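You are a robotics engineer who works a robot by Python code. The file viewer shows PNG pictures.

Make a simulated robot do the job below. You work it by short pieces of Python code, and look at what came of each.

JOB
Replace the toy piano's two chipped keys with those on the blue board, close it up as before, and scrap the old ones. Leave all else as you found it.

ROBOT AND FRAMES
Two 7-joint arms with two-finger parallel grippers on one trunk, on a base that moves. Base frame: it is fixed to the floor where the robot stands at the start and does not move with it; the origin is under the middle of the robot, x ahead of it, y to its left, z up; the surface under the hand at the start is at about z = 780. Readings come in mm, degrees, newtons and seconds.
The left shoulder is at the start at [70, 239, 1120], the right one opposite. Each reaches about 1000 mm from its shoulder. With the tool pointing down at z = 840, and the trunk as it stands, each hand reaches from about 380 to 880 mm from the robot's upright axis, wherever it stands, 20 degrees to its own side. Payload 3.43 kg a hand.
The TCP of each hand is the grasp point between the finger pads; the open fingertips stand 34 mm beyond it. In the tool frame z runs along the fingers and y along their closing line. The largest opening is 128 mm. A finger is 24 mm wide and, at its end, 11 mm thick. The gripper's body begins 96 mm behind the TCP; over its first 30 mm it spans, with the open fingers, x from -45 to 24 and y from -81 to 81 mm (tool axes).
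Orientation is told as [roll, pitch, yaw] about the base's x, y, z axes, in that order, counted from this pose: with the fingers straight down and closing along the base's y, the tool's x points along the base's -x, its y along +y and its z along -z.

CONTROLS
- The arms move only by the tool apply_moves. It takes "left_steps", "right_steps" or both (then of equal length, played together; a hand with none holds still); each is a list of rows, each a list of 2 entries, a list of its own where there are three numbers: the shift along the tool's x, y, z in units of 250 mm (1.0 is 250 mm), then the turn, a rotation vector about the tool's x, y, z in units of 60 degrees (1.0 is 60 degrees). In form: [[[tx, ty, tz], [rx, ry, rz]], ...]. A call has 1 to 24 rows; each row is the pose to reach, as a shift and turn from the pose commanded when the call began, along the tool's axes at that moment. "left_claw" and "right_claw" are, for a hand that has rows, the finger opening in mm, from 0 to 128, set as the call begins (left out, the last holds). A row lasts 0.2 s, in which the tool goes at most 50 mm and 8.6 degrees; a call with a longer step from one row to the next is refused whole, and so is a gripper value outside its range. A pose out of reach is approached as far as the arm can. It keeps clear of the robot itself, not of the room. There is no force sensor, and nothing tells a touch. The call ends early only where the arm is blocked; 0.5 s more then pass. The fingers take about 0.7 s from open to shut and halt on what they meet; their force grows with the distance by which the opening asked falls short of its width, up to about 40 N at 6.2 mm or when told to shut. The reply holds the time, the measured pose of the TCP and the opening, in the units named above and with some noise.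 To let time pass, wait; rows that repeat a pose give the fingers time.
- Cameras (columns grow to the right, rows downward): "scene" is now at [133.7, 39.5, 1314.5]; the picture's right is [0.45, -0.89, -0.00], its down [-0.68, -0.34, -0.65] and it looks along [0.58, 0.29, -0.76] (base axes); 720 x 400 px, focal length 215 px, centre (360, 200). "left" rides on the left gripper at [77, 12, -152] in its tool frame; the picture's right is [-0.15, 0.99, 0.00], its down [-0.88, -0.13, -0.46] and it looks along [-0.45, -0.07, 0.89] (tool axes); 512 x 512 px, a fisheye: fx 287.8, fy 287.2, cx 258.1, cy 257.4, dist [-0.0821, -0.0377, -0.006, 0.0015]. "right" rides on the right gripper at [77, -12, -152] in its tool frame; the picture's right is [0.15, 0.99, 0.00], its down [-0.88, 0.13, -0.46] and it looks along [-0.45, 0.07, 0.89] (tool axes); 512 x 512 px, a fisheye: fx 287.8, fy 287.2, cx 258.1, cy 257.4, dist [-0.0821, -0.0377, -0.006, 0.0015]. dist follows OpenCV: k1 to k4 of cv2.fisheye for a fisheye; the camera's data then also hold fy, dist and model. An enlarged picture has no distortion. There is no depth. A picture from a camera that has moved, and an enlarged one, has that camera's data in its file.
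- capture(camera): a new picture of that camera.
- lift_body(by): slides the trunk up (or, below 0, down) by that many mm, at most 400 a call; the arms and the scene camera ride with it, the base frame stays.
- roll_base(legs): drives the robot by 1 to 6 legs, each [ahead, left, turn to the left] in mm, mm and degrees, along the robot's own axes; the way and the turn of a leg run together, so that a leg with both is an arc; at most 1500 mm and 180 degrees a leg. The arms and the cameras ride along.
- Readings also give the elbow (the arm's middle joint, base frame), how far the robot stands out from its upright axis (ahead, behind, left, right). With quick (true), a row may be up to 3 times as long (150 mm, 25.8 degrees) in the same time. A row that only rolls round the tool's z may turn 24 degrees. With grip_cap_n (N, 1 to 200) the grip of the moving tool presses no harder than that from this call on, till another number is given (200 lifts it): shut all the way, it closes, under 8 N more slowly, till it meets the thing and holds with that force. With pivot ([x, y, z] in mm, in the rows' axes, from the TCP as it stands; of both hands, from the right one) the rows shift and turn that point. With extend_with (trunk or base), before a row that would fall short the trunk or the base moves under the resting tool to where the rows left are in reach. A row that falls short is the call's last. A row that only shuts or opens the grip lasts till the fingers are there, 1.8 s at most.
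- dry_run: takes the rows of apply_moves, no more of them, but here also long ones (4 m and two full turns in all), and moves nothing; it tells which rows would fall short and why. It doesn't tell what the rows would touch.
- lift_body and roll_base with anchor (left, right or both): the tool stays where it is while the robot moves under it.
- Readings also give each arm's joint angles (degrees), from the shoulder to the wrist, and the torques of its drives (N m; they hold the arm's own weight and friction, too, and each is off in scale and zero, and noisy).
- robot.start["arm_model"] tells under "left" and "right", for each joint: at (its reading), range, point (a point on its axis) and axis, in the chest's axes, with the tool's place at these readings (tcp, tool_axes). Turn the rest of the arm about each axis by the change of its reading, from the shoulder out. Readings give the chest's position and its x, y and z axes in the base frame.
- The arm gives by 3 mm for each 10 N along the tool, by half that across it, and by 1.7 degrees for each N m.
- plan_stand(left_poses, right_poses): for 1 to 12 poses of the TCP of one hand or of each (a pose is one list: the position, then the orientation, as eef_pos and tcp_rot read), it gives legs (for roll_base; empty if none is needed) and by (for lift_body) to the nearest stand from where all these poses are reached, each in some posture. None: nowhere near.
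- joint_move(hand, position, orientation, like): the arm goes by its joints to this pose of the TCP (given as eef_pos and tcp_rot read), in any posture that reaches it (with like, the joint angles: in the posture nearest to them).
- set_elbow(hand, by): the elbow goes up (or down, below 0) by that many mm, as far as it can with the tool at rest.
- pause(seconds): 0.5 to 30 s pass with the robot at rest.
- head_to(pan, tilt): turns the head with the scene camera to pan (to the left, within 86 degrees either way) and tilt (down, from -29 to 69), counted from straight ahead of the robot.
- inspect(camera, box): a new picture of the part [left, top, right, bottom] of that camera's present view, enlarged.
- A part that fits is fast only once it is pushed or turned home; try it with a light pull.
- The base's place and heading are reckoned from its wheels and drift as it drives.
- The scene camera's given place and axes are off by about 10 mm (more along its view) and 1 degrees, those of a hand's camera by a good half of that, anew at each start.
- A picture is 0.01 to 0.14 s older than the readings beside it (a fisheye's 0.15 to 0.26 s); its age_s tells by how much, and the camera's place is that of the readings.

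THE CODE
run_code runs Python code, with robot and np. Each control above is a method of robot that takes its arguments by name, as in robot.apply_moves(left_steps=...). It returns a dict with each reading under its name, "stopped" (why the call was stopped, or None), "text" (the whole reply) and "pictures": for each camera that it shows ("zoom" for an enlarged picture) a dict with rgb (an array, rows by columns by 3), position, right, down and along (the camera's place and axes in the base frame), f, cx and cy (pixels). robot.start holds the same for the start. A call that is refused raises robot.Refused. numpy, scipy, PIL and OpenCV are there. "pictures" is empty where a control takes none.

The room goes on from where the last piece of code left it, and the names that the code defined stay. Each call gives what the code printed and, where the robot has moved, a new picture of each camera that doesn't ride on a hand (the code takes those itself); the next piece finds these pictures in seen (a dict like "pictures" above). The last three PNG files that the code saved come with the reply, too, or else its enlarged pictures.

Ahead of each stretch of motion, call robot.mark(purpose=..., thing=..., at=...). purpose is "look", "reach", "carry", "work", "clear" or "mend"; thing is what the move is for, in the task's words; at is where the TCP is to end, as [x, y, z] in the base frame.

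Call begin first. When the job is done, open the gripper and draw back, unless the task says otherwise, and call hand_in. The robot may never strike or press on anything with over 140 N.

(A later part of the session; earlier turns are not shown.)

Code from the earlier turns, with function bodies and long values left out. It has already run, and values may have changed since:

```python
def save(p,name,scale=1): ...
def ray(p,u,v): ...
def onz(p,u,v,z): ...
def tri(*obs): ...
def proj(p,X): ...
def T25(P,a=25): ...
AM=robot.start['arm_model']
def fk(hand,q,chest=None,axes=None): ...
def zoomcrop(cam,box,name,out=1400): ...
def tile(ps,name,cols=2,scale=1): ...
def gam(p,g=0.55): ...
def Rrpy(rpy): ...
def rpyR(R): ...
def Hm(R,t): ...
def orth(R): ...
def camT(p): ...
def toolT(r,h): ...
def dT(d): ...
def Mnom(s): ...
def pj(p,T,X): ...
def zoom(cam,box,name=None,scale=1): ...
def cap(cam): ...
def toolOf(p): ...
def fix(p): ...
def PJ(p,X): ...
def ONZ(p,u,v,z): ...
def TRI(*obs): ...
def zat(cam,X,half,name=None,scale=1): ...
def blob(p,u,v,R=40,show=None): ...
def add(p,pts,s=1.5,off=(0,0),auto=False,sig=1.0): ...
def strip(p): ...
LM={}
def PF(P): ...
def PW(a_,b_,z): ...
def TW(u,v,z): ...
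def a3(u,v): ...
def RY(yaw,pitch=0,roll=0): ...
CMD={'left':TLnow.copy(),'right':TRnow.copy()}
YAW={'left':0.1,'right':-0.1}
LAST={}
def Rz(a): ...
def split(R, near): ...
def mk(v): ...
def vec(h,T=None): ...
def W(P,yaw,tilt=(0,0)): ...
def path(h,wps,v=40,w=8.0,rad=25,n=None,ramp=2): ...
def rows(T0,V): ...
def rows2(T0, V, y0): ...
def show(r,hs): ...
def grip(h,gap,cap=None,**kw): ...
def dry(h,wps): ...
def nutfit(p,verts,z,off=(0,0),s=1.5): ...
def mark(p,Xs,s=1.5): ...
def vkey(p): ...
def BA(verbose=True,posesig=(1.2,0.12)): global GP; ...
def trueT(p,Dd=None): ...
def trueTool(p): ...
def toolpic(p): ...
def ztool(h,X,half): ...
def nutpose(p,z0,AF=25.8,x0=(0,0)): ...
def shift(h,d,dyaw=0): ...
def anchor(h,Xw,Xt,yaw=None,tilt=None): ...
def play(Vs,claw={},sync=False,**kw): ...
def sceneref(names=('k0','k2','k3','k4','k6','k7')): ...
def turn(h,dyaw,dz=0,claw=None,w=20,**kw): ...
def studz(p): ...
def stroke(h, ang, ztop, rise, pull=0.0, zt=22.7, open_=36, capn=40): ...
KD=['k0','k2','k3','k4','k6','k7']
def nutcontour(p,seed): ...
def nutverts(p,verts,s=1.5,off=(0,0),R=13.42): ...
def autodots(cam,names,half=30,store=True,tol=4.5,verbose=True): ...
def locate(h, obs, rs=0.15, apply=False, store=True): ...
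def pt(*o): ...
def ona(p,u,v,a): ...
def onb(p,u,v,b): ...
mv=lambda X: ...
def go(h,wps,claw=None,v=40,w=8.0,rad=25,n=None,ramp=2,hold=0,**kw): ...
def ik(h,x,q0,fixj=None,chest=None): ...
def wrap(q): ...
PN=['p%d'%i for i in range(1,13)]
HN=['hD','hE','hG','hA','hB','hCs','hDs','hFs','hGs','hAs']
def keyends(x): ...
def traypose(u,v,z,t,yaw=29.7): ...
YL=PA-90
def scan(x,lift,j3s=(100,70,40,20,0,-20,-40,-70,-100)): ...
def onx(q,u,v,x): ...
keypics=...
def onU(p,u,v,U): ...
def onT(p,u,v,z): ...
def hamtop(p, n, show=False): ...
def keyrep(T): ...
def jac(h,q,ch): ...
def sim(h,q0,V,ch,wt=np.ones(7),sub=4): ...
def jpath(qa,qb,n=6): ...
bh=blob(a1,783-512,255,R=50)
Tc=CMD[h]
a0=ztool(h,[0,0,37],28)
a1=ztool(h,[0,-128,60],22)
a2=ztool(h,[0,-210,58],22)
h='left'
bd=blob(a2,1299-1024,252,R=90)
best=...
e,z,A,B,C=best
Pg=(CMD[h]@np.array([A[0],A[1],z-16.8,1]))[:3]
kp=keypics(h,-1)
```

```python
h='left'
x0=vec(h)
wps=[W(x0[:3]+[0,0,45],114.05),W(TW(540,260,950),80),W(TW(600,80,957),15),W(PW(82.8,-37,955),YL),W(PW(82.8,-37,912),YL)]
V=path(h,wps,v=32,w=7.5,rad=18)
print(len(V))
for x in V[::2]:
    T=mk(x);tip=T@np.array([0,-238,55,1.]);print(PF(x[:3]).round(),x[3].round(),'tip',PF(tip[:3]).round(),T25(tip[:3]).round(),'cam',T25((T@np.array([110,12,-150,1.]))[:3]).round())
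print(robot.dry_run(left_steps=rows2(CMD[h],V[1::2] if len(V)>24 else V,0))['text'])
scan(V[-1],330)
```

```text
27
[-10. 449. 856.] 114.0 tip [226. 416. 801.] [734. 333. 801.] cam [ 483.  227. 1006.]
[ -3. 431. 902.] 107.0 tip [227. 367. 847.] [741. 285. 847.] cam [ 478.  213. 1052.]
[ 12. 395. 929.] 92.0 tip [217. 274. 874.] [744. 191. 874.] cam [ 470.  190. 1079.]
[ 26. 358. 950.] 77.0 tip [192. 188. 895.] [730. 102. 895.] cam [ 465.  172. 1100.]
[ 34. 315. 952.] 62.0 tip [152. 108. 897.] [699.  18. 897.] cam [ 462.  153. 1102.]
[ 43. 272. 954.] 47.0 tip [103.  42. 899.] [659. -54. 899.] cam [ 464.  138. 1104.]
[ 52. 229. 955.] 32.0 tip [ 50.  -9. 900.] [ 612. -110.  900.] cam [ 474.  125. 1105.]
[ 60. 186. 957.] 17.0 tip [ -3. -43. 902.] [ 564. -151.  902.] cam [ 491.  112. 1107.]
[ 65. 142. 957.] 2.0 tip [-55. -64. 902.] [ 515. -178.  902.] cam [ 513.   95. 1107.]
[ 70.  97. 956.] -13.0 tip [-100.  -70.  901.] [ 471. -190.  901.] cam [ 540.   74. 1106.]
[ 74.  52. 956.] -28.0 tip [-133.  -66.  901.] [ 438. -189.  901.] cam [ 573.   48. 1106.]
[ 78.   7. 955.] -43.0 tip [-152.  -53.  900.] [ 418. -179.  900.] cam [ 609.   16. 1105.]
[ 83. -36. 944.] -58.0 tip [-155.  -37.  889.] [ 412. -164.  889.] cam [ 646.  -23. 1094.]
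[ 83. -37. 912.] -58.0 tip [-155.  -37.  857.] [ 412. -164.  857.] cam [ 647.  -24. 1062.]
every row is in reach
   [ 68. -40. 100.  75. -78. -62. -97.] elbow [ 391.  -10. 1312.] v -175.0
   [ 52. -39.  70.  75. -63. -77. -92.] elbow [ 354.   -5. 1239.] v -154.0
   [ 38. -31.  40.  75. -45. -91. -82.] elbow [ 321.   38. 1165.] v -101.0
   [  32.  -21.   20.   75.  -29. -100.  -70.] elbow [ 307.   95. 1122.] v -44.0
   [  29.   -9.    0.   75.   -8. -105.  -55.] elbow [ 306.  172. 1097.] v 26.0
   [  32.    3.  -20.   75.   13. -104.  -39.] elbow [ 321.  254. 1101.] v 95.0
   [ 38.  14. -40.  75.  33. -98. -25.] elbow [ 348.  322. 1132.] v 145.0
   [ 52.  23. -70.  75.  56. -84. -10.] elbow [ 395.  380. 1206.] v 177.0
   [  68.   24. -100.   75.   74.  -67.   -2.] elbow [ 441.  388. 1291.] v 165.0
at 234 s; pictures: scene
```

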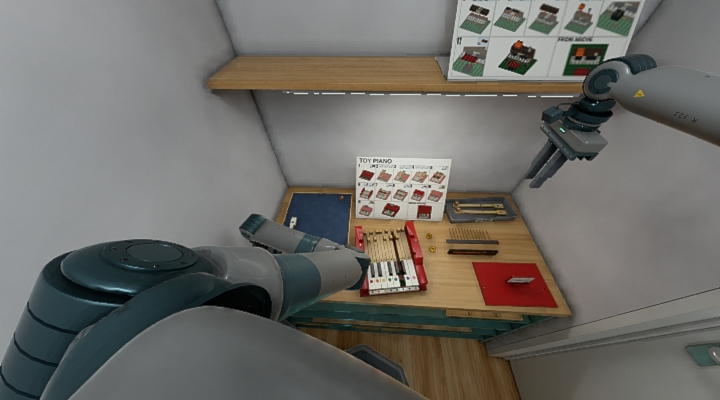

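```python
h='left'
robot.mark(purpose='carry',thing='new blue-dot key to its slot in the piano',at=[float(x) for x in PW(82.8,-37,865)])
b0=blob(kp[2],1339-1024,245,R=100);print(onT(kp[2],b0[0],b0[1],38.5))
r=go(h,[W(x0[:3]+[0,0,45],114.05)],v=25,hold=1,quiet=True)
kp2=keypics(h,-1);b1=blob(kp2[2],1339-1024,245,R=100);print(b0,b1,r['left_finger_gap'],r['left_joint angles'])
if b1 is not None and np.hypot(b1[0]-b0[0],b1[1]-b0[1])<12:
    wps=[W(TW(535,270,950),85),W(TW(600,80,957),15),W(PW(82.8,-37,955),YL),W(PW(82.8,-37,910),YL)]
    V=path(h,wps,v=34,w=8.3,rad=15,ramp=1);print(len(V))
    r=play({h:V},{})
    r=play({h:np.array([V[-1]])},{},quiet=True)
save(cap(h),'l.png',2)
tile(keypics(h,-1),'k.png',cols=3)
```

```text
[   0.78 -210.95   38.5 ]
(np.float64(316.26680826131536), np.float64(244.81858795957228), 6827) (np.float64(316.43283582089555), np.float64(244.3011413520632), 6834) 12.7 [37.6, -12.7, 92.0, 112.4, -37.6, -96.5, 16.5]
23
STOPPED t: 238.4
left_eef_pos: [308.4, 511.5, 886.4]
left_tcp_rot: [-0.1, 0.0, 114.1]
left_finger_gap: 12.7
left_joint angles: [-17.4, 23.5, 25.4, 112.7, 29.1, -103.6, 101.5]
left_joint torques: [5.12, 14.08, 8.05, 4.21, -0.26, -0.06, -0.47]
left_elbow: [-19.1, 423.2, 1073.1]
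right_eef_pos: [723.7, -187.2, 1254.1]
right_tcp_rot: [0.1, -0.1, -64.8]
right_finger_gap: 24.0
right_joint angles: [97.4, 27.6, -96.5, 74.5, -83.2, 88.6, -68.8]
right_joint torques: [29.95, -2.4, 10.27, -3.24, 0.14, -0.25, -0.46]
right_elbow: [461.9, -406.8, 1497.7]
left joints allow a turn about the tool's z of: [320.0, -200.0]
trunk travel left (down, up): [-929.0, 11.0]
robot x, y, heading: [0.8, 3.2, -0.1]
stands out: [791.0, 299.0, 559.0, 487.0]
chest position: [4.6, 0.7, 1448.3]
chest axes: [[1.0, 0.0002, -0.0031], [-0.0002, 1.0, -0.0004], [0.0031, 0.0004, 1.0]]
head pan, tilt: [26.9, 49.5]
stopped in row 1 (left hand): the arm was blocked; the commanded pose is now the measured one
Traceback (most recent call last):
  File "code100", line 11, in <module>
    r=play({h:np.array([V[-1]])},{},quiet=True)
  File "code22", line 12, in play
    def play(Vs,claw={},sync=False,**kw): return _play(Vs,claw,sync=sync,**kw)
                                                 ~~~~~^^^^^^^^^^^^^^^^^^^^^^^^
  File "code16", line 58, in play
    r=robot.apply_moves(**a);LAST.update(r)
Refused: row 1 steps farther than a row can; nothing moved
at 238 s; pictures: scene, 1215_zoom.png, 1217_zoom.png, 1219_zoom.png
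```

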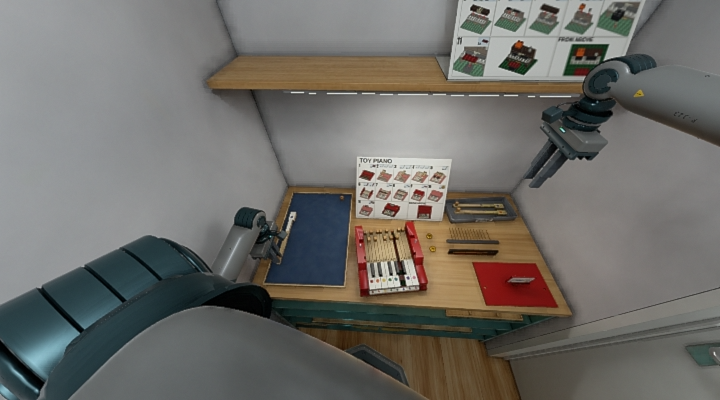

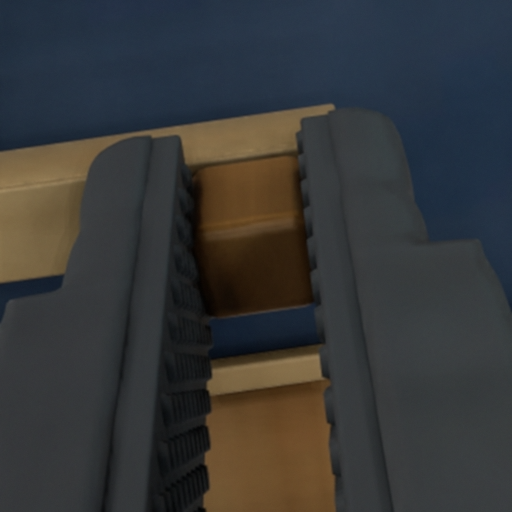

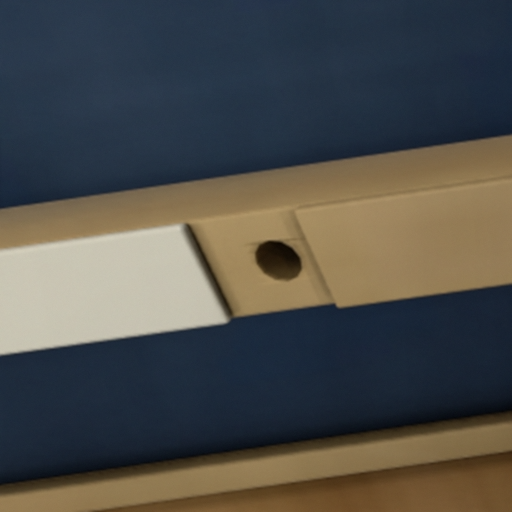

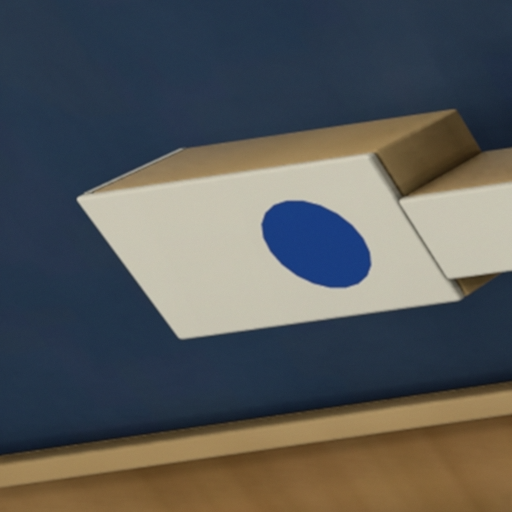

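```python
h='left'
print(vec(h))
ch=LAST['chest position'];q0=np.array(LAST['left_joint angles'])
def jpath(qa,qb,n=10):
    for t in np.linspace(0,1,n+1):
        q=qa+(qb-qa)*t;P_,R_,pts=fk(h,q,ch);P_=P_+[5,0,-2.5]
        tip=P_+R_@[0,-238,55];hb=P_+R_@[0,0,55]
        print('  ',round(t,1),'tcp',T25(P_).round(),'tilt',np.degrees(np.arccos(min(1,-R_[2,2]))).round(),'elb',T25(pts[3]).round(),'wr',T25(pts[5]).round(),'tip',T25(tip).round(),'tipPF',PF(tip).round()[:2],'cam',T25(P_+R_@[110,12,-150]).round())
xH=W(PW(82.8,-37,950),YL)
for j3 in (10,-10,-25):
    qH,e=ik(h,xH,[30,-3,j3,80,3,-111,-47],(2,j3),ch);print(qH.round(),round(e,2));jpath(q0,qH)
kp3=keypics(h,-1);print(blob(kp3[2],316,244,R=100))
save(cap('left'),'l.png',2)
```

```text
[308.4  511.5  886.4  114.1    0.04  -0.09]
[  31.  -16.   10.   80.  -20. -108.  -65.] 0.0
   0.0 tcp [497. 332. 885.] tilt 0.0 elb [ 163.  392. 1070.] wr [ 492.  334. 1123.] tip [735. 328. 830.] tipPF [226. 410.] cam [ 483.  222. 1035.]
   0.1 tcp [513. 302. 866.] tilt 1.0 elb [ 178.  353. 1052.] wr [ 509.  307. 1105.] tip [742. 238. 812.] tipPF [222. 321.] cam [ 472.  201. 1018.]
   0.2 tcp [529. 267. 852.] tilt 1.0 elb [ 196.  313. 1039.] wr [ 528.  274. 1090.] tip [734. 145. 797.] tipPF [202. 229.] cam [ 465.  182. 1005.]
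   0.3 tcp [546. 226. 842.] tilt 2.0 elb [ 215.  272. 1030.] wr [ 547.  236. 1080.] tip [710.  52. 789.] tipPF [166. 140.] cam [462. 164. 996.]
   0.4 tcp [564. 180. 837.] tilt 3.0 elb [ 235.  229. 1027.] wr [ 567.  193. 1076.] tip [671. -33. 788.] tipPF [118.  60.] cam [466. 147. 992.]
   0.5 tcp [581. 131. 839.] tilt 4.0 elb [ 255.  186. 1029.] wr [ 587.  145. 1077.] tip [ 621. -106.  794.] tipPF [59. -5.] cam [477. 131. 994.]
   0.6 tcp [598.  79. 847.] tilt 4.0 elb [ 274.  144. 1036.] wr [ 605.   93. 1085.] tip [ 565. -159.  806.] tipPF [ -4. -51.] cam [ 498.  113. 1001.]
   0.7 tcp [613.  26. 863.] tilt 4.0 elb [ 293.  101. 1048.] wr [ 621.   38. 1101.] tip [ 508. -191.  823.] tipPF [-64. -76.] cam [ 527.   91. 1015.]
   0.8 tcp [628. -28. 885.] tilt 3.0 elb [ 309.   60. 1065.] wr [ 633.  -18. 1123.] tip [ 459. -200.  843.] tipPF [-113.  -79.] cam [ 564.   62. 1035.]
   0.9 tcp [639. -82. 914.] tilt 2.0 elb [ 323.   20. 1087.] wr [ 641.  -75. 1153.] tip [ 425. -189.  867.] tipPF [-146.  -64.] cam [ 605.   25. 1063.]
   1.0 tcp [ 649. -134.  950.] tilt 0.0 elb [ 335.  -18. 1113.] wr [ 644. -132. 1189.] tip [ 412. -164.  895.] tipPF [-155.  -37.] cam [ 647.  -24. 1100.]
[  31.   -3.  -10.   80.    3. -111.  -47.] 0.0
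   0.0 tcp [497. 332. 885.] tilt 0.0 elb [ 163.  392. 1070.] wr [ 492.  334. 1123.] tip [735. 328. 830.] tipPF [226. 410.] cam [ 483.  222. 1035.]
   0.1 tcp [512. 292. 867.] tilt 2.0 elb [ 183.  361. 1056.] wr [ 512.  301. 1106.] tip [739. 224. 810.] tipPF [217. 307.] cam [ 472.  194. 1021.]
   0.2 tcp [527. 249. 855.] tilt 4.0 elb [ 204.  328. 1045.] wr [ 533.  263. 1093.] tip [726. 119. 799.] tipPF [191. 204.] cam [ 465.  170. 1012.]
   0.3 tcp [544. 202. 848.] tilt 5.0 elb [ 227.  295. 1037.] wr [ 553.  221. 1085.] tip [698.  20. 796.] tipPF [151. 110.] cam [ 463.  149. 1007.]
   0.4 tcp [561. 154. 846.] tilt 6.0 elb [ 250.  261. 1034.] wr [ 574.  175. 1083.] tip [656. -67. 802.] tipPF [98. 29.] cam [ 467.  132. 1006.]
   0.5 tcp [578. 104. 850.] tilt 7.0 elb [ 274.  227. 1035.] wr [ 593.  127. 1087.] tip [ 603. -136.  813.] tipPF [ 38. -33.] cam [ 480.  116. 1008.]
   0.6 tcp [594.  54. 860.] tilt 7.0 elb [ 297.  192. 1040.] wr [ 610.   76. 1096.] tip [ 547. -183.  828.] tipPF [-24. -73.] cam [ 501.   99. 1015.]
   0.7 tcp [609.   5. 875.] tilt 6.0 elb [ 320.  158. 1049.] wr [ 624.   24. 1112.] tip [ 493. -208.  844.] tipPF [-81. -91.] cam [ 531.   78. 1027.]
   0.8 tcp [624. -44. 895.] tilt 5.0 elb [ 341.  124. 1062.] wr [ 635.  -29. 1133.] tip [ 448. -210.  860.] tipPF [-125.  -87.] cam [ 567.   53. 1044.]
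   0.9 tcp [637. -90. 920.] tilt 3.0 elb [ 361.   91. 1079.] wr [ 642.  -81. 1158.] tip [ 420. -193.  877.] tipPF [-151.  -67.] cam [ 607.   19. 1068.]
   1.0 tcp [ 649. -134.  950.] tilt 0.0 elb [ 379.   59. 1100.] wr [ 644. -132. 1189.] tip [ 412. -164.  895.] tipPF [-155.  -37.] cam [ 647.  -24. 1100.]
[  34.    7.  -25.   80.   20. -108.  -34.] 0.0
   0.0 tcp [497. 332. 885.] tilt 0.0 elb [ 163.  392. 1070.] wr [ 492.  334. 1123.] tip [735. 328. 830.] tipPF [226. 410.] cam [ 483.  222. 1035.]
   0.1 tcp [514. 283. 869.] tilt 3.0 elb [ 188.  365. 1058.] wr [ 515.  296. 1107.] tip [741. 211. 812.] tipPF [217. 294.] cam [ 474.  188. 1025.]
   0.2 tcp [532. 232. 859.] tilt 5.0 elb [ 214.  337. 1049.] wr [ 538.  253. 1097.] tip [728.  96. 806.] tipPF [190. 182.] cam [ 469.  159. 1019.]
   0.3 tcp [549. 180. 855.] tilt 7.0 elb [ 241.  309. 1044.] wr [ 560.  207. 1092.] tip [698.  -8. 810.] tipPF [147.  82.] cam [ 467.  136. 1017.]
   0.4 tcp [566. 129. 856.] tilt 8.0 elb [ 269.  280. 1042.] wr [ 581.  159. 1092.] tip [653. -97. 821.] tipPF [92. -0.] cam [ 473.  116. 1017.]
   0.5 tcp [581.  78. 862.] tilt 9.0 elb [ 296.  251. 1045.] wr [ 599.  110. 1098.] tip [ 599. -164.  835.] tipPF [ 30. -60.] cam [ 485.  100. 1020.]
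   0.6 tcp [596.  30. 873.] tilt 9.0 elb [ 323.  222. 1051.] wr [ 615.   59. 1108.] tip [ 541. -207.  850.] tipPF [-33. -96.] cam [ 506.   83. 1027.]
   0.7 tcp [610. -16. 887.] tilt 8.0 elb [ 350.  193. 1061.] wr [ 627.    9. 1123.] tip [ 487. -225.  864.] tipPF [ -89. -108.] cam [ 535.   65. 1037.]
   0.8 tcp [623. -59. 905.] tilt 6.0 elb [ 375.  165. 1075.] wr [ 636.  -40. 1142.] tip [ 444. -221.  875.] tipPF [-131.  -98.] cam [ 569.   42. 1052.]
   0.9 tcp [636. -98. 926.] tilt 3.0 elb [ 399.  137. 1092.] wr [ 642.  -87. 1164.] tip [ 417. -199.  884.] tipPF [-155.  -73.] cam [ 608.   13. 1073.]
   1.0 tcp [ 649. -134.  950.] tilt 0.0 elb [ 421.  110. 1113.] wr [ 644. -132. 1189.] tip [ 412. -164.  895.] tipPF [-155.  -37.] cam [ 647.  -24. 1100.]
(np.float64(317.70434846481567), np.float64(241.52086087850742), 6807)
at 238 s; pictures: l.png
```

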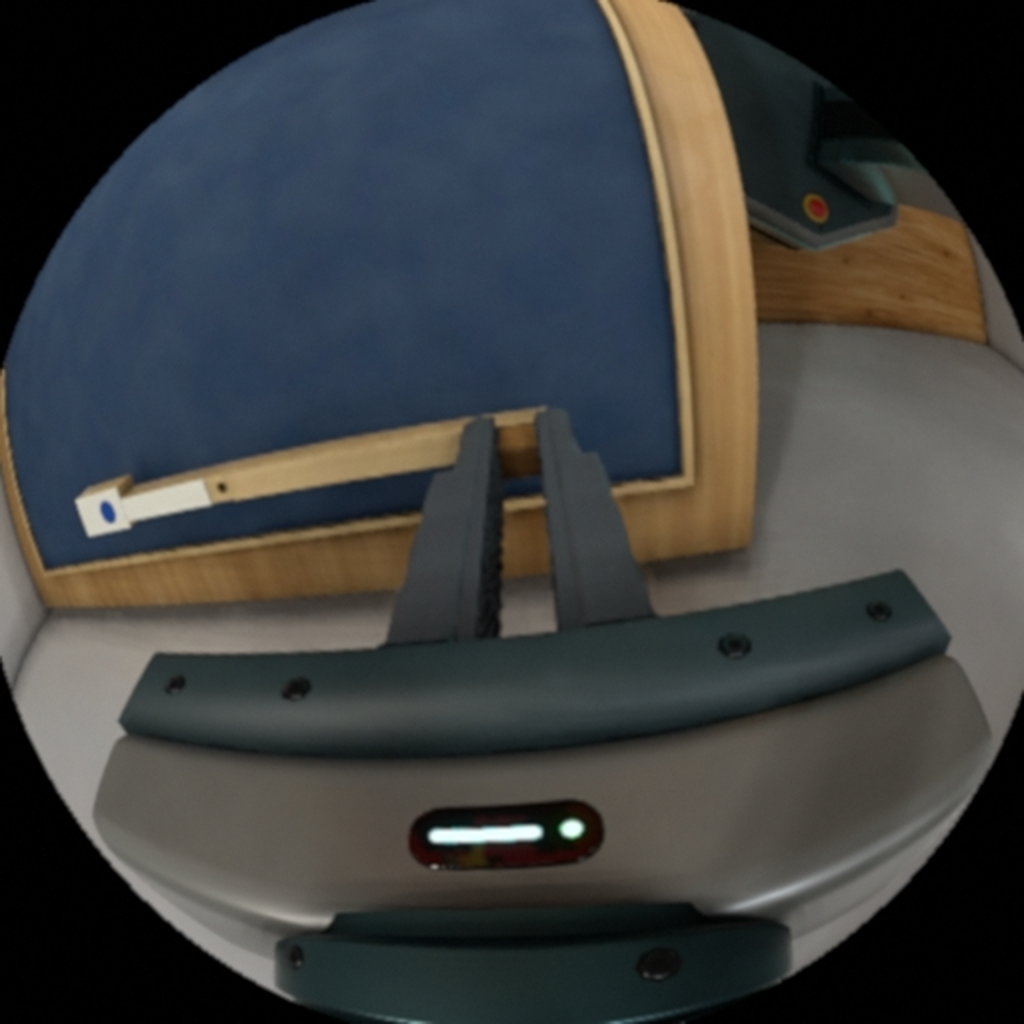

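```python
h='left'
RG=np.array(AM[h]['range'])
def clear(qa,qb,n=14):
    m=1e9;ev=-1e9;tl=0
    for t in np.linspace(0,1,n+1):
        q=qa+(qb-qa)*t;P_,R_,pts=fk(h,q,ch);P_=P_+[5,0,-2.5]
        if t>0.15: ev=max(ev,T25(pts[3])[1])
        tl=max(tl,np.degrees(np.arccos(min(1,-R_[2,2]))))
        for y in np.linspace(12,-238,11):
            X=P_+R_@[0,y,55];a,b,z=PF(X);u,v,_=T25(X)
            d=np.linalg.norm([max(-165-a,a-105,0),max(abs(b)-132,0),max(z-888,0)])
            m=min(m,d,z-790,max(755+(z-783)*.584-u,v-35))
    return round(m,1),round(ev),round(tl,1)
res=[]
for (u,v,z,yaw,j3) in [(570,200,945,65,50),(570,200,950,70,55),(580,170,955,60,45),(590,150,960,55,45),(600,120,965,45,40),(600,120,970,50,45),(580,220,945,80,55),(590,180,960,70,50)]:
    xm=W(TW(u,v,z),yaw);qm,e=ik(h,xm,[25,-10,j3,100,-25,-110,10],(2,j3),ch)
    print((u,v,z,yaw),qm.round(),round(e,2),clear(q0,qm))
    for (u2,v2,z2,yaw2,j32) in [(645,0,965,-10,20),(640,30,970,5,28)]:
        x2=W(TW(u2,v2,z2),yaw2);q2,e=ik(h,x2,[25,-10,j32,90,-15,-110,-20],(2,j32),ch);print('      ',q2.round(),clear(qm,q2))
```

```text
(570, 200, 945, 65) [  23.  -14.   50.  113.  -29. -115.    6.] 0.0 (np.float64(39.5), 320, np.float64(8.9))
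       [  26.  -12.   20.   95.  -22. -116.  -33.] (np.float64(10.6), 34, np.float64(1.5))
       [  27.  -16.   28.   99.  -28. -115.  -28.] (np.float64(9.2), 30, np.float64(0.7))
(570, 200, 950, 70) [  27.  -17.   55.  114.  -34. -113.    5.] 0.0 (np.float64(39.5), 315, np.float64(10.9))
       [  26.  -12.   20.   95.  -22. -116.  -33.] (np.float64(20.9), 25, np.float64(2.2))
       [  27.  -16.   28.   99.  -28. -115.  -28.] (np.float64(17.9), 10, np.float64(1.1))
(580, 170, 955, 60) [  23.  -15.   45.  113.  -29. -116.    6.] 0.0 (np.float64(25.7), 319, np.float64(7.7))
       [  26.  -12.   20.   95.  -22. -116.  -33.] (np.float64(15.8), 30, np.float64(1.1))
       [  27.  -16.   28.   99.  -28. -115.  -28.] (np.float64(14.5), 26, np.float64(0.4))
(590, 150, 960, 55) [  25.  -17.   45.  111.  -32. -115.    1.] 0.0 (np.float64(19.0), 315, np.float64(8.0))
       [  26.  -12.   20.   95.  -22. -116.  -33.] (np.float64(19.0), 25, np.float64(1.2))
       [  27.  -16.   28.   99.  -28. -115.  -28.] (np.float64(18.6), 11, np.float64(0.3))
(600, 120, 965, 45) [  25.  -17.   40.  110.  -32. -116.   -4.] 0.0 (np.float64(11.4), 315, np.float64(6.6))
       [  26.  -12.   20.   95.  -22. -116.  -33.] (np.float64(22.0), 25, np.float64(0.8))
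       [  27.  -16.   28.   99.  -28. -115.  -28.] (np.float64(22.0), 10, 0)
(600, 120, 970, 50) [  28.  -20.   45.  110.  -37. -114.   -4.] 0.0 (np.float64(22.5), 309, np.float64(8.4))
       [  26.  -12.   20.   95.  -22. -116.  -33.] (np.float64(22.0), 25, np.float64(1.6))
       [  27.  -16.   28.   99.  -28. -115.  -28.] (np.float64(27.0), 5, np.float64(0.6))
(580, 220, 945, 80) [  26.  -14.   55.  112.  -32. -113.   16.] 0.0 (np.float64(39.5), 320, np.float64(10.4))
       [  26.  -12.   20.   95.  -22. -116.  -33.] (np.float64(19.3), 32, np.float64(1.7))
       [  27.  -16.   28.   99.  -28. -115.  -28.] (np.float64(16.9), 28, np.float64(0.7))
(590, 180, 960, 70) [  27.  -16.   50.  112.  -33. -114.   10.] 0.0 (np.float64(39.5), 316, np.float64(9.5))
       [  26.  -12.   20.   95.  -22. -116.  -33.] (np.float64(22.0), 25, np.float64(1.5))
       [  27.  -16.   28.   99.  -28. -115.  -28.] (np.float64(23.5), 14, np.float64(0.5))
at 238 s; pictures: none, as the robot has not moved
```

```python
h='left'
xm=W(TW(590,180,962),70);qm,e=ik(h,xm,[25,-10,52,100,-25,-110,10],(2,52),ch);print(qm.round(1),clear(q0,qm))
robot.mark(purpose='mend',thing='new blue-dot key, elbow away from the left wall',at=xm[:3].tolist())
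r=robot.joint_move(hand=h,position=xm[:3].tolist(),orientation=[0,0,70.],like=qm.tolist());LAST.update(r)
print(r['stopped'],r['left_joint angles'],r['left_eef_pos'],r['left_tcp_rot'],r['t'],r['chest position'],r['left_elbow'],r['left_finger_gap'],r['robot x, y, heading'])
CMD[h]=mk(xm);YAW[h]=70.
q0=np.array(r['left_joint angles']);ch=r['chest position']
kp3=keypics(h,-1);print(blob(kp3[2],316,244,R=100))
for (u2,v2,z2,yaw2,j32) in [(650,0,965,-10,26),(649,-134,975,YL,15),(649,-134,985,YL,18),(650,-60,975,-30,20)]:
    x2=W(TW(u2,v2,z2),yaw2);q2,e=ik(h,x2,[25,-10,j32,90,-15,-110,-20],(2,j32),ch);print('      ',q2.round(),clear(q0,q2))
save(cap('left'),'l.png',2)
```

```text
[  28.4  -16.9   52.   111.8  -35.4 -113.4    8.3] (np.float64(39.5), 314, np.float64(10.3))
Traceback (most recent call last):
  File "code103", line 5, in <module>
    r=robot.joint_move(hand=h,position=xm[:3].tolist(),orientation=[0,0,70.],like=qm.tolist());LAST.update(r)
Refused: it found no way there; nothing moved
at 238 s; pictures: scene
```

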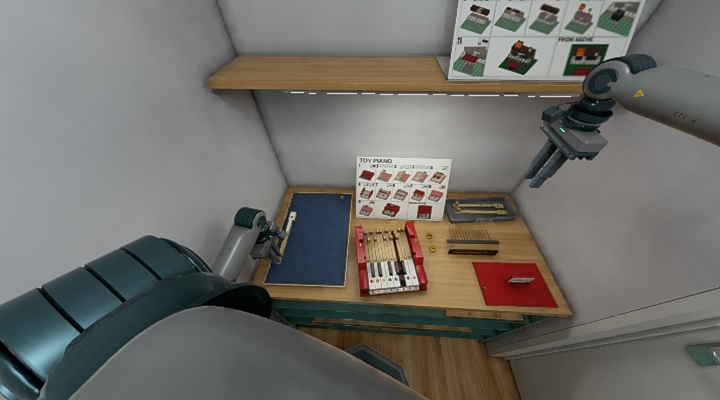

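```python
h='left'
scan(vec(h),329,j3s=(70,60,50,40,35,30,25))
r=robot.set_elbow(hand=h,by=-30);LAST.update(r)
print(r['stopped'],r['left_joint angles'],r['left_eef_pos'],r['left_tcp_rot'],r['t'],r['chest position'],r['left_elbow'],T25(r['left_elbow']),r['left_finger_gap'],r['robot x, y, heading'],r['left_joint torques'])
q0=np.array(r['left_joint angles']);ch=r['chest position']
print(clear(q0,qm))
```

```text
[  18.  -10.   70.  113.  -21. -109.   38.] elbow [ 213.  195. 1046.] v 87.0
   [   9.   -6.   60.  113.  -12. -112.   50.] elbow [ 156.  223. 1028.] v 136.0
   [   1.   -0.   50.  113.   -1. -113.   64.] elbow [  97.  264. 1020.] v 198.0
   [  -7.    8.   40.  113.   12. -112.   79.] elbow [  42.  320. 1027.] v 273.0
   [ -11.   13.   35.  113.   18. -110.   87.] elbow [  17.  354. 1038.] v 314.0
   [ -15.   18.   30.  113.   24. -107.   95.] elbow [  -5.  391. 1053.] v 356.0
   [ -18.   24.   25.  113.   30. -103.  103.] elbow [ -21.  430. 1074.] v 398.0
None [-12.2, 14.7, 33.0, 112.7, 20.1, -108.8, 89.7] [309.8, 511.7, 886.8] [-0.1, 0.0, 114.0] 239.6 [4.7, 0.7, 1448.5] [7.6, 369.5, 1043.5] [ 163.05  331.67 1043.5 ] 12.7 [0.8, 3.0, -0.1] [6.31, 11.75, 6.88, 4.98, -0.26, -0.03, -0.54]
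(np.float64(39.7), 259, np.float64(6.2))
at 240 s; pictures: scene
```

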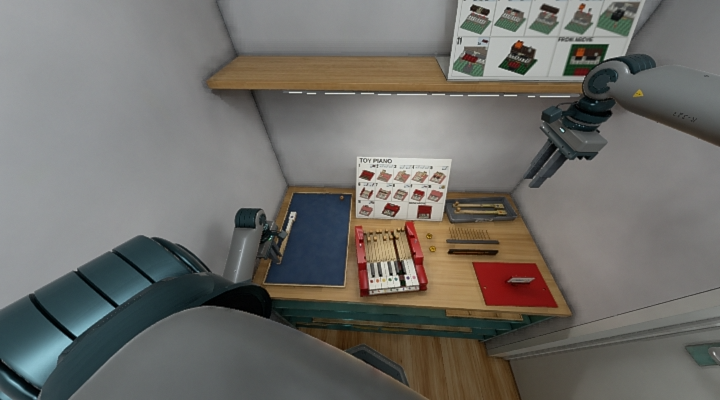

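```python
h='left'
xm=W(TW(595,180,958),70);qm,e=ik(h,xm,[25,-10,54,100,-25,-110,10],(2,54),ch);print(qm.round(1),clear(q0,qm))
robot.mark(purpose='carry',thing='new blue-dot key to its slot in the piano',at=[float(x) for x in PW(82.8,-37,865)])
r=robot.joint_move(hand=h,position=xm[:3].tolist(),orientation=[0,0,70.],like=qm.tolist());LAST.update(r)
print(r['stopped'],r['left_joint angles'],r['left_eef_pos'],r['left_tcp_rot'],r['t'],r['chest position'],r['left_elbow'],r['left_finger_gap'],r['robot x, y, heading'])
CMD[h]=mk(xm);YAW[h]=70.
q0=np.array(r['left_joint angles']);ch=r['chest position']
kp3=keypics(h,-1);print(blob(kp3[2],316,244,R=100))
for (u2,v2,z2,yaw2,j32) in [(650,0,965,-10,26),(649,-134,975,YL,15),(649,-134,985,YL,18),(650,-60,975,-30,20)]:
    x2=W(TW(u2,v2,z2),yaw2);q2,e=ik(h,x2,[25,-10,j32,90,-15,-110,-20],(2,j32),ch);print('      ',q2.round(),clear(q0,q2))
save(cap('left'),'l.png',2)
```

```text
[  29.9  -17.5   54.   110.6  -36.7 -111.5    7.1] (np.float64(38.6), 258, np.float64(6.7))
Traceback (most recent call last):
  File "code105", line 5, in <module>
    r=robot.joint_move(hand=h,position=xm[:3].tolist(),orientation=[0,0,70.],like=qm.tolist());LAST.update(r)
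Refused: it found no way there; nothing moved
at 240 s; pictures: scene
```

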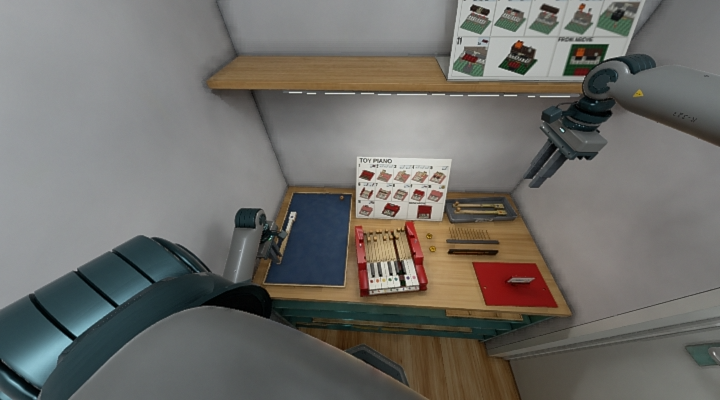

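```python
h='left'
# check of the model on the earlier descent
print(sim(h,[38.6,-12.4,91.6,114.9,-38.5,-98.7,15.4],np.array([W([306.2,515.9,905.5],114.3),W([307.7,515.9,843.8],113.8)]),ch,sub=8).round(1),'actual [35.6, -12.5, 93.9, 106.2, -34.7, -90.8, 18.7]')
print(sim(h,[30.2,24.5,-36.5,88.7,36.2,-99.7,154.8],np.array([W([590.9,235.2,912.7],122.2),W([595.5,234.7,866.7],121.7)]),ch,sub=8).round(1),'actual [28.9, 22.8, -37.1, 82.0, 34.3, -93.4, 151.6]')
CMD[h]=toolT(LAST,h);YAW[h]=114.;print(vec(h))
def simrep(V,step=2):
    Q=sim(h,q0,np.vstack([vec(h),V]),ch,sub=2)
    for q,x in list(zip(Q,V))[::step]+[(Q[-1],V[-1])]:
        T=mk(x);tip=(T@np.array([0,-238,55,1.]))[:3]
        print(T25(x[:3]).round(),x[3:].round(),'q',q.round(),'elb',T25(fk(h,q,ch)[2][3]).round(),'tip',T25(tip).round())
    return Q
wps=[W(TW(545,270,920),100),W(TW(600,150,955),60),W(TW(640,20,957),0),W(PW(82.8,-37,955),YL),W(PW(82.8,-37,910),YL)]
Q=simrep(path(h,wps,v=34,w=8.3,rad=15,ramp=1))
```

```text
[[ 35.8 -12.5  93.9 106.2 -34.9 -90.8  18.6]] actual [35.6, -12.5, 93.9, 106.2, -34.7, -90.8, 18.7]
[[ 29.6  22.9 -37.8  81.3  34.8 -93.4 151.7]] actual [28.9, 22.8, -37.1, 82.0, 34.3, -93.4, 151.6]
[309.8  511.7  886.8  114.     0.04  -0.09]
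[509. 317. 895.] [110.   0.  -0.] q [ -10.   16.   30.  113.   20. -110.   89.] elb [ 179.  327. 1042.] tip [747. 298. 841.]
[546. 267. 920.] [99.  0. -0.] q [  -4.   18.   22.  113.   20. -115.   85.] elb [ 227.  321. 1045.] tip [774. 201. 865.]
[569. 218. 935.] [83.  0.  0.] q [   1.   21.   14.  112.   22. -116.   78.] elb [ 264.  317. 1052.] tip [770.  91. 880.]
[591. 170. 949.] [67.  0.  0.] q [   6.   23.    5.  110.   25. -117.   70.] elb [ 304.  308. 1061.] tip [749.  -8. 894.]
[606. 129. 955.] [50.  0.  0.] q [  11.   24.   -2.  107.   27. -116.   61.] elb [ 336.  300. 1071.] tip [708. -86. 900.]
[617.  94. 956.] [34.  0.  0.] q [  15.   25.   -9.  105.   29. -114.   50.] elb [ 361.  292. 1081.] tip [ 655. -141.  901.]
[628.  59. 956.] [18.  0.  0.] q [  20.   26.  -16.  101.   32. -112.   39.] elb [ 387.  280. 1093.] tip [ 599. -177.  901.]
[638.  24. 957.] [2. 0. 0.] q [  25.   25.  -23.   97.   34. -110.   27.] elb [ 411.  263. 1105.] tip [ 545. -195.  902.]
[642. -18. 957.] [-14.   0.   0.] q [  29.   24.  -29.   93.   35. -108.   15.] elb [ 431.  240. 1116.] tip [ 491. -202.  902.]
[644. -61. 956.] [-30.   0.   0.] q [  34.   22.  -35.   89.   37. -105.    3.] elb [ 450.  212. 1128.] tip [ 448. -196.  901.]
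[ 647. -104.  955.] [-47.   0.   0.] q [  39.   19.  -41.   84.   38. -103.  -10.] elb [ 465.  180. 1142.] tip [ 421. -179.  900.]
[ 649. -134.  927.] [-58.   0.   0.] q [ 41.  16. -45.  76.  38. -97. -21.] elb [ 468.  155. 1146.] tip [ 412. -164.  872.]
[ 649. -134.  910.] [-58.   0.   0.] q [ 40.  16. -46.  74.  37. -95. -22.] elb [ 464.  153. 1143.] tip [ 412. -164.  855.]
at 240 s; pictures: none, as the robot has not moved
```

```python
h='left'
wps=[W(TW(555,272,912),100,(2,-8)),W(TW(625,150,945),58,(0,-11)),W(TW(655,20,958),0,(0,-4)),W(PW(82.8,-37,956),YL),W(PW(82.8,-37,910),YL)]
V=path(h,wps,v=34,w=8.2,rad=15,ramp=1);print(len(V))
Q=simrep(V,1)
print(robot.dry_run(left_steps=rows2(CMD[h],V[:24],0))['text'])
```

```text
24
[512. 317. 893.] [110.   1.  -2.] q [ -11.   15.   31.  113.   20. -108.   88.] elb [ 172.  325. 1042.] tip [751. 298. 847.]
[534. 294. 903.] [105.   1.  -5.] q [  -9.   16.   28.  114.   20. -107.   86.] elb [ 185.  322. 1041.] tip [773. 252. 870.]
[556. 270. 912.] [99.  2. -8.] q [  -7.   17.   25.  115.   20. -105.   84.] elb [ 200.  320. 1042.] tip [790. 203. 891.]
[570. 246. 919.] [91.  2. -9.] q [  -6.   18.   20.  114.   21. -105.   80.] elb [ 218.  322. 1044.] tip [793. 147. 901.]
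[584. 222. 925.] [83.  1. -9.] q [  -3.   20.   16.  114.   22. -105.   76.] elb [ 236.  323. 1047.] tip [791.  94. 908.]
[597. 199. 932.] [ 75.   1. -10.] q [  -1.   21.   12.  113.   23. -105.   72.] elb [ 256.  323. 1051.] tip [784.  43. 916.]
[611. 175. 938.] [ 67.   0. -10.] q [   2.   22.    8.  112.   24. -105.   68.] elb [ 276.  321. 1056.] tip [775.  -5. 923.]
[623. 152. 944.] [ 59.   0. -11.] q [   5.   23.    4.  110.   24. -104.   63.] elb [ 296.  317. 1061.] tip [760. -49. 928.]
[629. 133. 947.] [ 50.   0. -10.] q [   7.   25.    0.  109.   25. -105.   58.] elb [ 314.  315. 1066.] tip [737. -85. 925.]
[633. 115. 949.] [42.  0. -9.] q [  10.   25.   -4.  108.   26. -105.   54.] elb [ 330.  311. 1072.] tip [ 710. -115.  920.]
[637.  97. 950.] [34.  0. -8.] q [  13.   26.   -8.  106.   27. -105.   49.] elb [ 347.  306. 1078.] tip [ 681. -141.  915.]
[641.  79. 952.] [26.  0. -7.] q [  15.   26.  -12.  104.   29. -106.   43.] elb [ 364.  299. 1085.] tip [ 652. -162.  911.]
[646.  61. 954.] [18.  0. -6.] q [  18.   27.  -15.  102.   30. -106.   38.] elb [ 380.  291. 1091.] tip [ 622. -178.  907.]
[650.  43. 956.] [10.  0. -5.] q [  21.   27.  -19.  100.   31. -106.   32.] elb [ 395.  281. 1098.] tip [ 593. -189.  905.]
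[654.  24. 957.] [ 2.  0. -4.] q [  24.   26.  -22.   98.   32. -106.   26.] elb [ 409.  270. 1106.] tip [ 564. -197.  903.]
[654.   4. 958.] [-6.  0. -4.] q [  27.   26.  -26.   96.   33. -105.   21.] elb [ 421.  258. 1112.] tip [ 535. -202.  901.]
[653. -18. 958.] [-14.   0.  -3.] q [  29.   25.  -29.   94.   34. -105.   15.] elb [ 431.  245. 1117.] tip [ 506. -203.  900.]
[652. -39. 957.] [-22.   0.  -2.] q [  32.   24.  -32.   92.   35. -104.    9.] elb [ 441.  230. 1123.] tip [ 480. -202.  898.]
[652. -61. 957.] [-30.   0.  -2.] q [  34.   22.  -35.   89.   36. -104.    3.] elb [ 450.  215. 1129.] tip [ 457. -197.  898.]
[651. -83. 957.] [-39.   0.  -1.] q [  36.   21.  -38.   87.   37. -103.   -4.] elb [ 458.  199. 1136.] tip [ 439. -189.  898.]
[ 650. -104.  956.] [-47.   0.  -1.] q [  39.   19.  -41.   84.   38. -102.  -10.] elb [ 466.  182. 1143.] tip [ 425. -179.  899.]
[ 649. -126.  955.] [-55.   0.  -0.] q [  41.   18.  -44.   81.   39. -101.  -17.] elb [ 473.  164. 1150.] tip [ 415. -168.  899.]
[ 649. -134.  927.] [-58.   0.   0.] q [ 41.  16. -45.  76.  38. -97. -21.] elb [ 468.  155. 1147.] tip [ 412. -164.  872.]
[ 649. -134.  910.] [-58.   0.   0.] q [ 40.  16. -46.  74.  38. -95. -22.] elb [ 464.  153. 1143.] tip [ 412. -164.  855.]
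[ 649. -134.  910.] [-58.   0.   0.] q [ 40.  16. -46.  74.  38. -95. -22.] elb [ 464.  153. 1143.] tip [ 412. -164.  855.]
every row is in reach
at 240 s; pictures: scene
```

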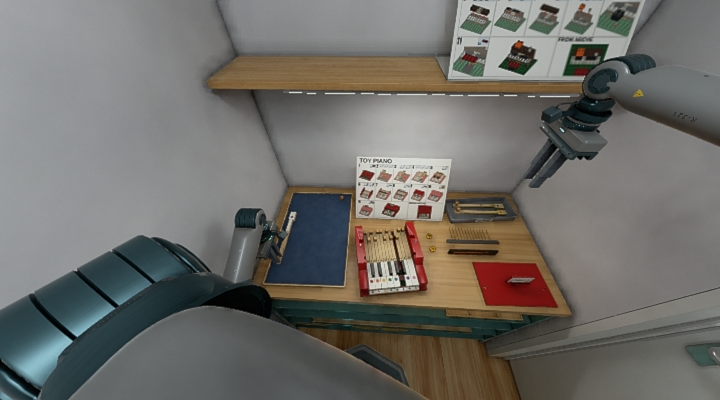

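```python
h='left'
V2=np.vstack([V[:22],W(PW(82.8,-37,944),YL),W(PW(82.8,-37,925),YL),W(PW(82.8,-37,913),YL),W(PW(82.8,-37,910),YL),W(PW(82.8,-37,910),YL),W(PW(82.8,-37,910),YL)])
r=play({h:V2},{})
if r['stopped'] is None:
    save(cap(h),'l.png',2)
    kp=keypics(h,-1);tile(kp,'k.png',cols=3)
```

```text
left rows 28 err [0.35 0.34 0.3  0.12 0.   0.  ]
left pos [644.8 152.8 910.3] PF [ 83.28 -36.89] yaw -57.8 tilt [0. 0.] gap 12.7 
   j [39.8, 16.2, -45.4, 74.9, 37.5, -95.3, -21.7] elb [354.6, 340.0, 1141.0] 
   tq [22.93, 2.09, 10.37, 3.84, -0.14, 0.02, -0.48]
t 247.2 chest [7.1, -0.7, 1448.7] stopped None
at 247 s; pictures: scene, l.png, k.png
```

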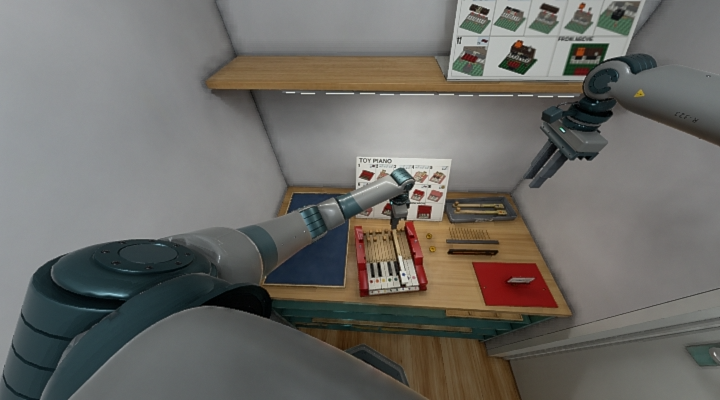

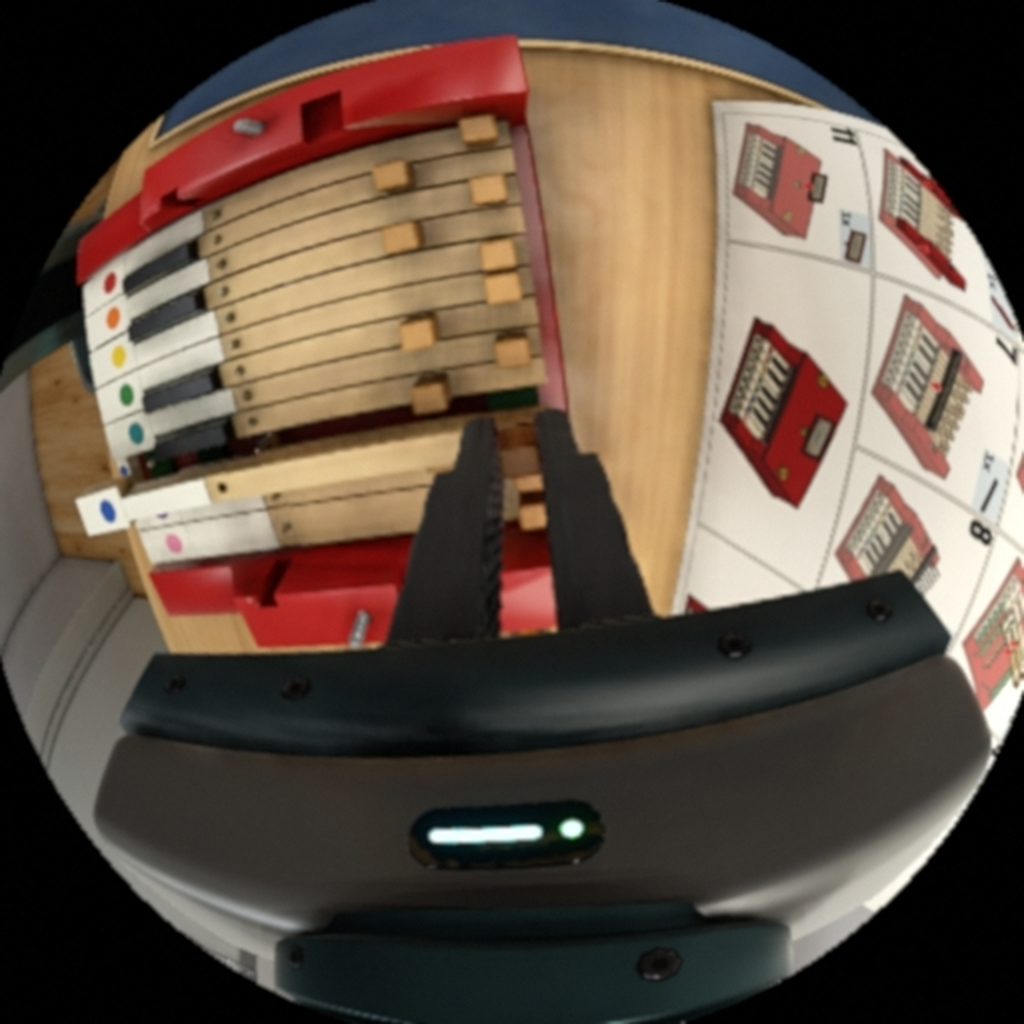

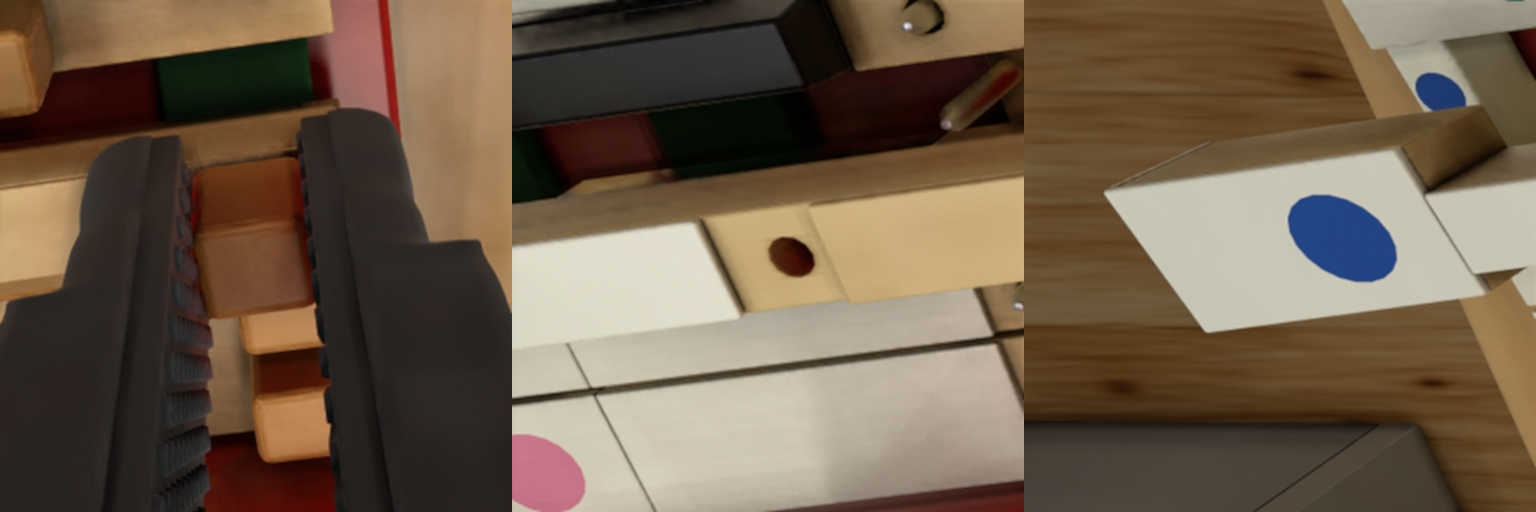

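```python
h='left'
LM['k1']=PW(-126.95,58.55,827.63)
ob=autodots(h,list(KD)+['k1'],half=22);T=locate(h,ob)
def keyfit(kp,sg,hole=(280,257),dot=(318,238),ham=(255,271)):
    bh=blob(kp[1],*hole,R=60);bd=blob(kp[2],*dot,R=100)
    print(bh,bd)
    for z in (38,39,40,41,42): print(z,onT(kp[1],bh[0],bh[1],z).round(2),onT(kp[2],bd[0],bd[1],z-1.5).round(2))
keyfit(kp,-1)
print(onT(kp[0],255,272,17.5))
ph=zat(h,LM['hFs'],70);pp=zat(h,LM['p7'],45);ps=zat(h,LM['stL'],30);ps2=zat(h,LM['stR'],30)
tile([mark(pp,[LM[n] for n in PN]),mark(ph,[LM[n] for n in HN]),mark(ps,[LM['stL']]),mark(ps2,[LM['stR']])],'k.png',cols=2)
tile([gam(kp[0],0.7)],'k0.png',cols=1,scale=2)
```

```text
k0 1.03; k2 1.04; k3 1.06; k4 1.06; k7 1.08; k1 1.05; 
located [ 81.42 -37.94 909.6 ] [-57.68  -0.04   0.16] minus cmd (piano axes) [-1.38 -0.94 -0.4 ] [ 0.24 -0.04  0.16] res 0.74
(np.float64(279.3658634538153), np.float64(257.4887550200803), 1245) (np.float64(318.4053358812289), np.float64(238.47383507276203), 6803)
38 [   0.84 -126.61   38.  ] [   2.37 -207.88   36.5 ]
39 [   0.47 -127.3    39.  ] [   2.01 -208.99   37.5 ]
40 [   0.09 -127.99   40.  ] [   1.64 -210.11   38.5 ]
41 [  -0.28 -128.68   41.  ] [   1.27 -211.22   39.5 ]
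42 [  -0.65 -129.37   42.  ] [   0.91 -212.33   40.5 ]
[-0.14 -0.09 17.5 ]
at 247 s; pictures: k.png, k0.png
```

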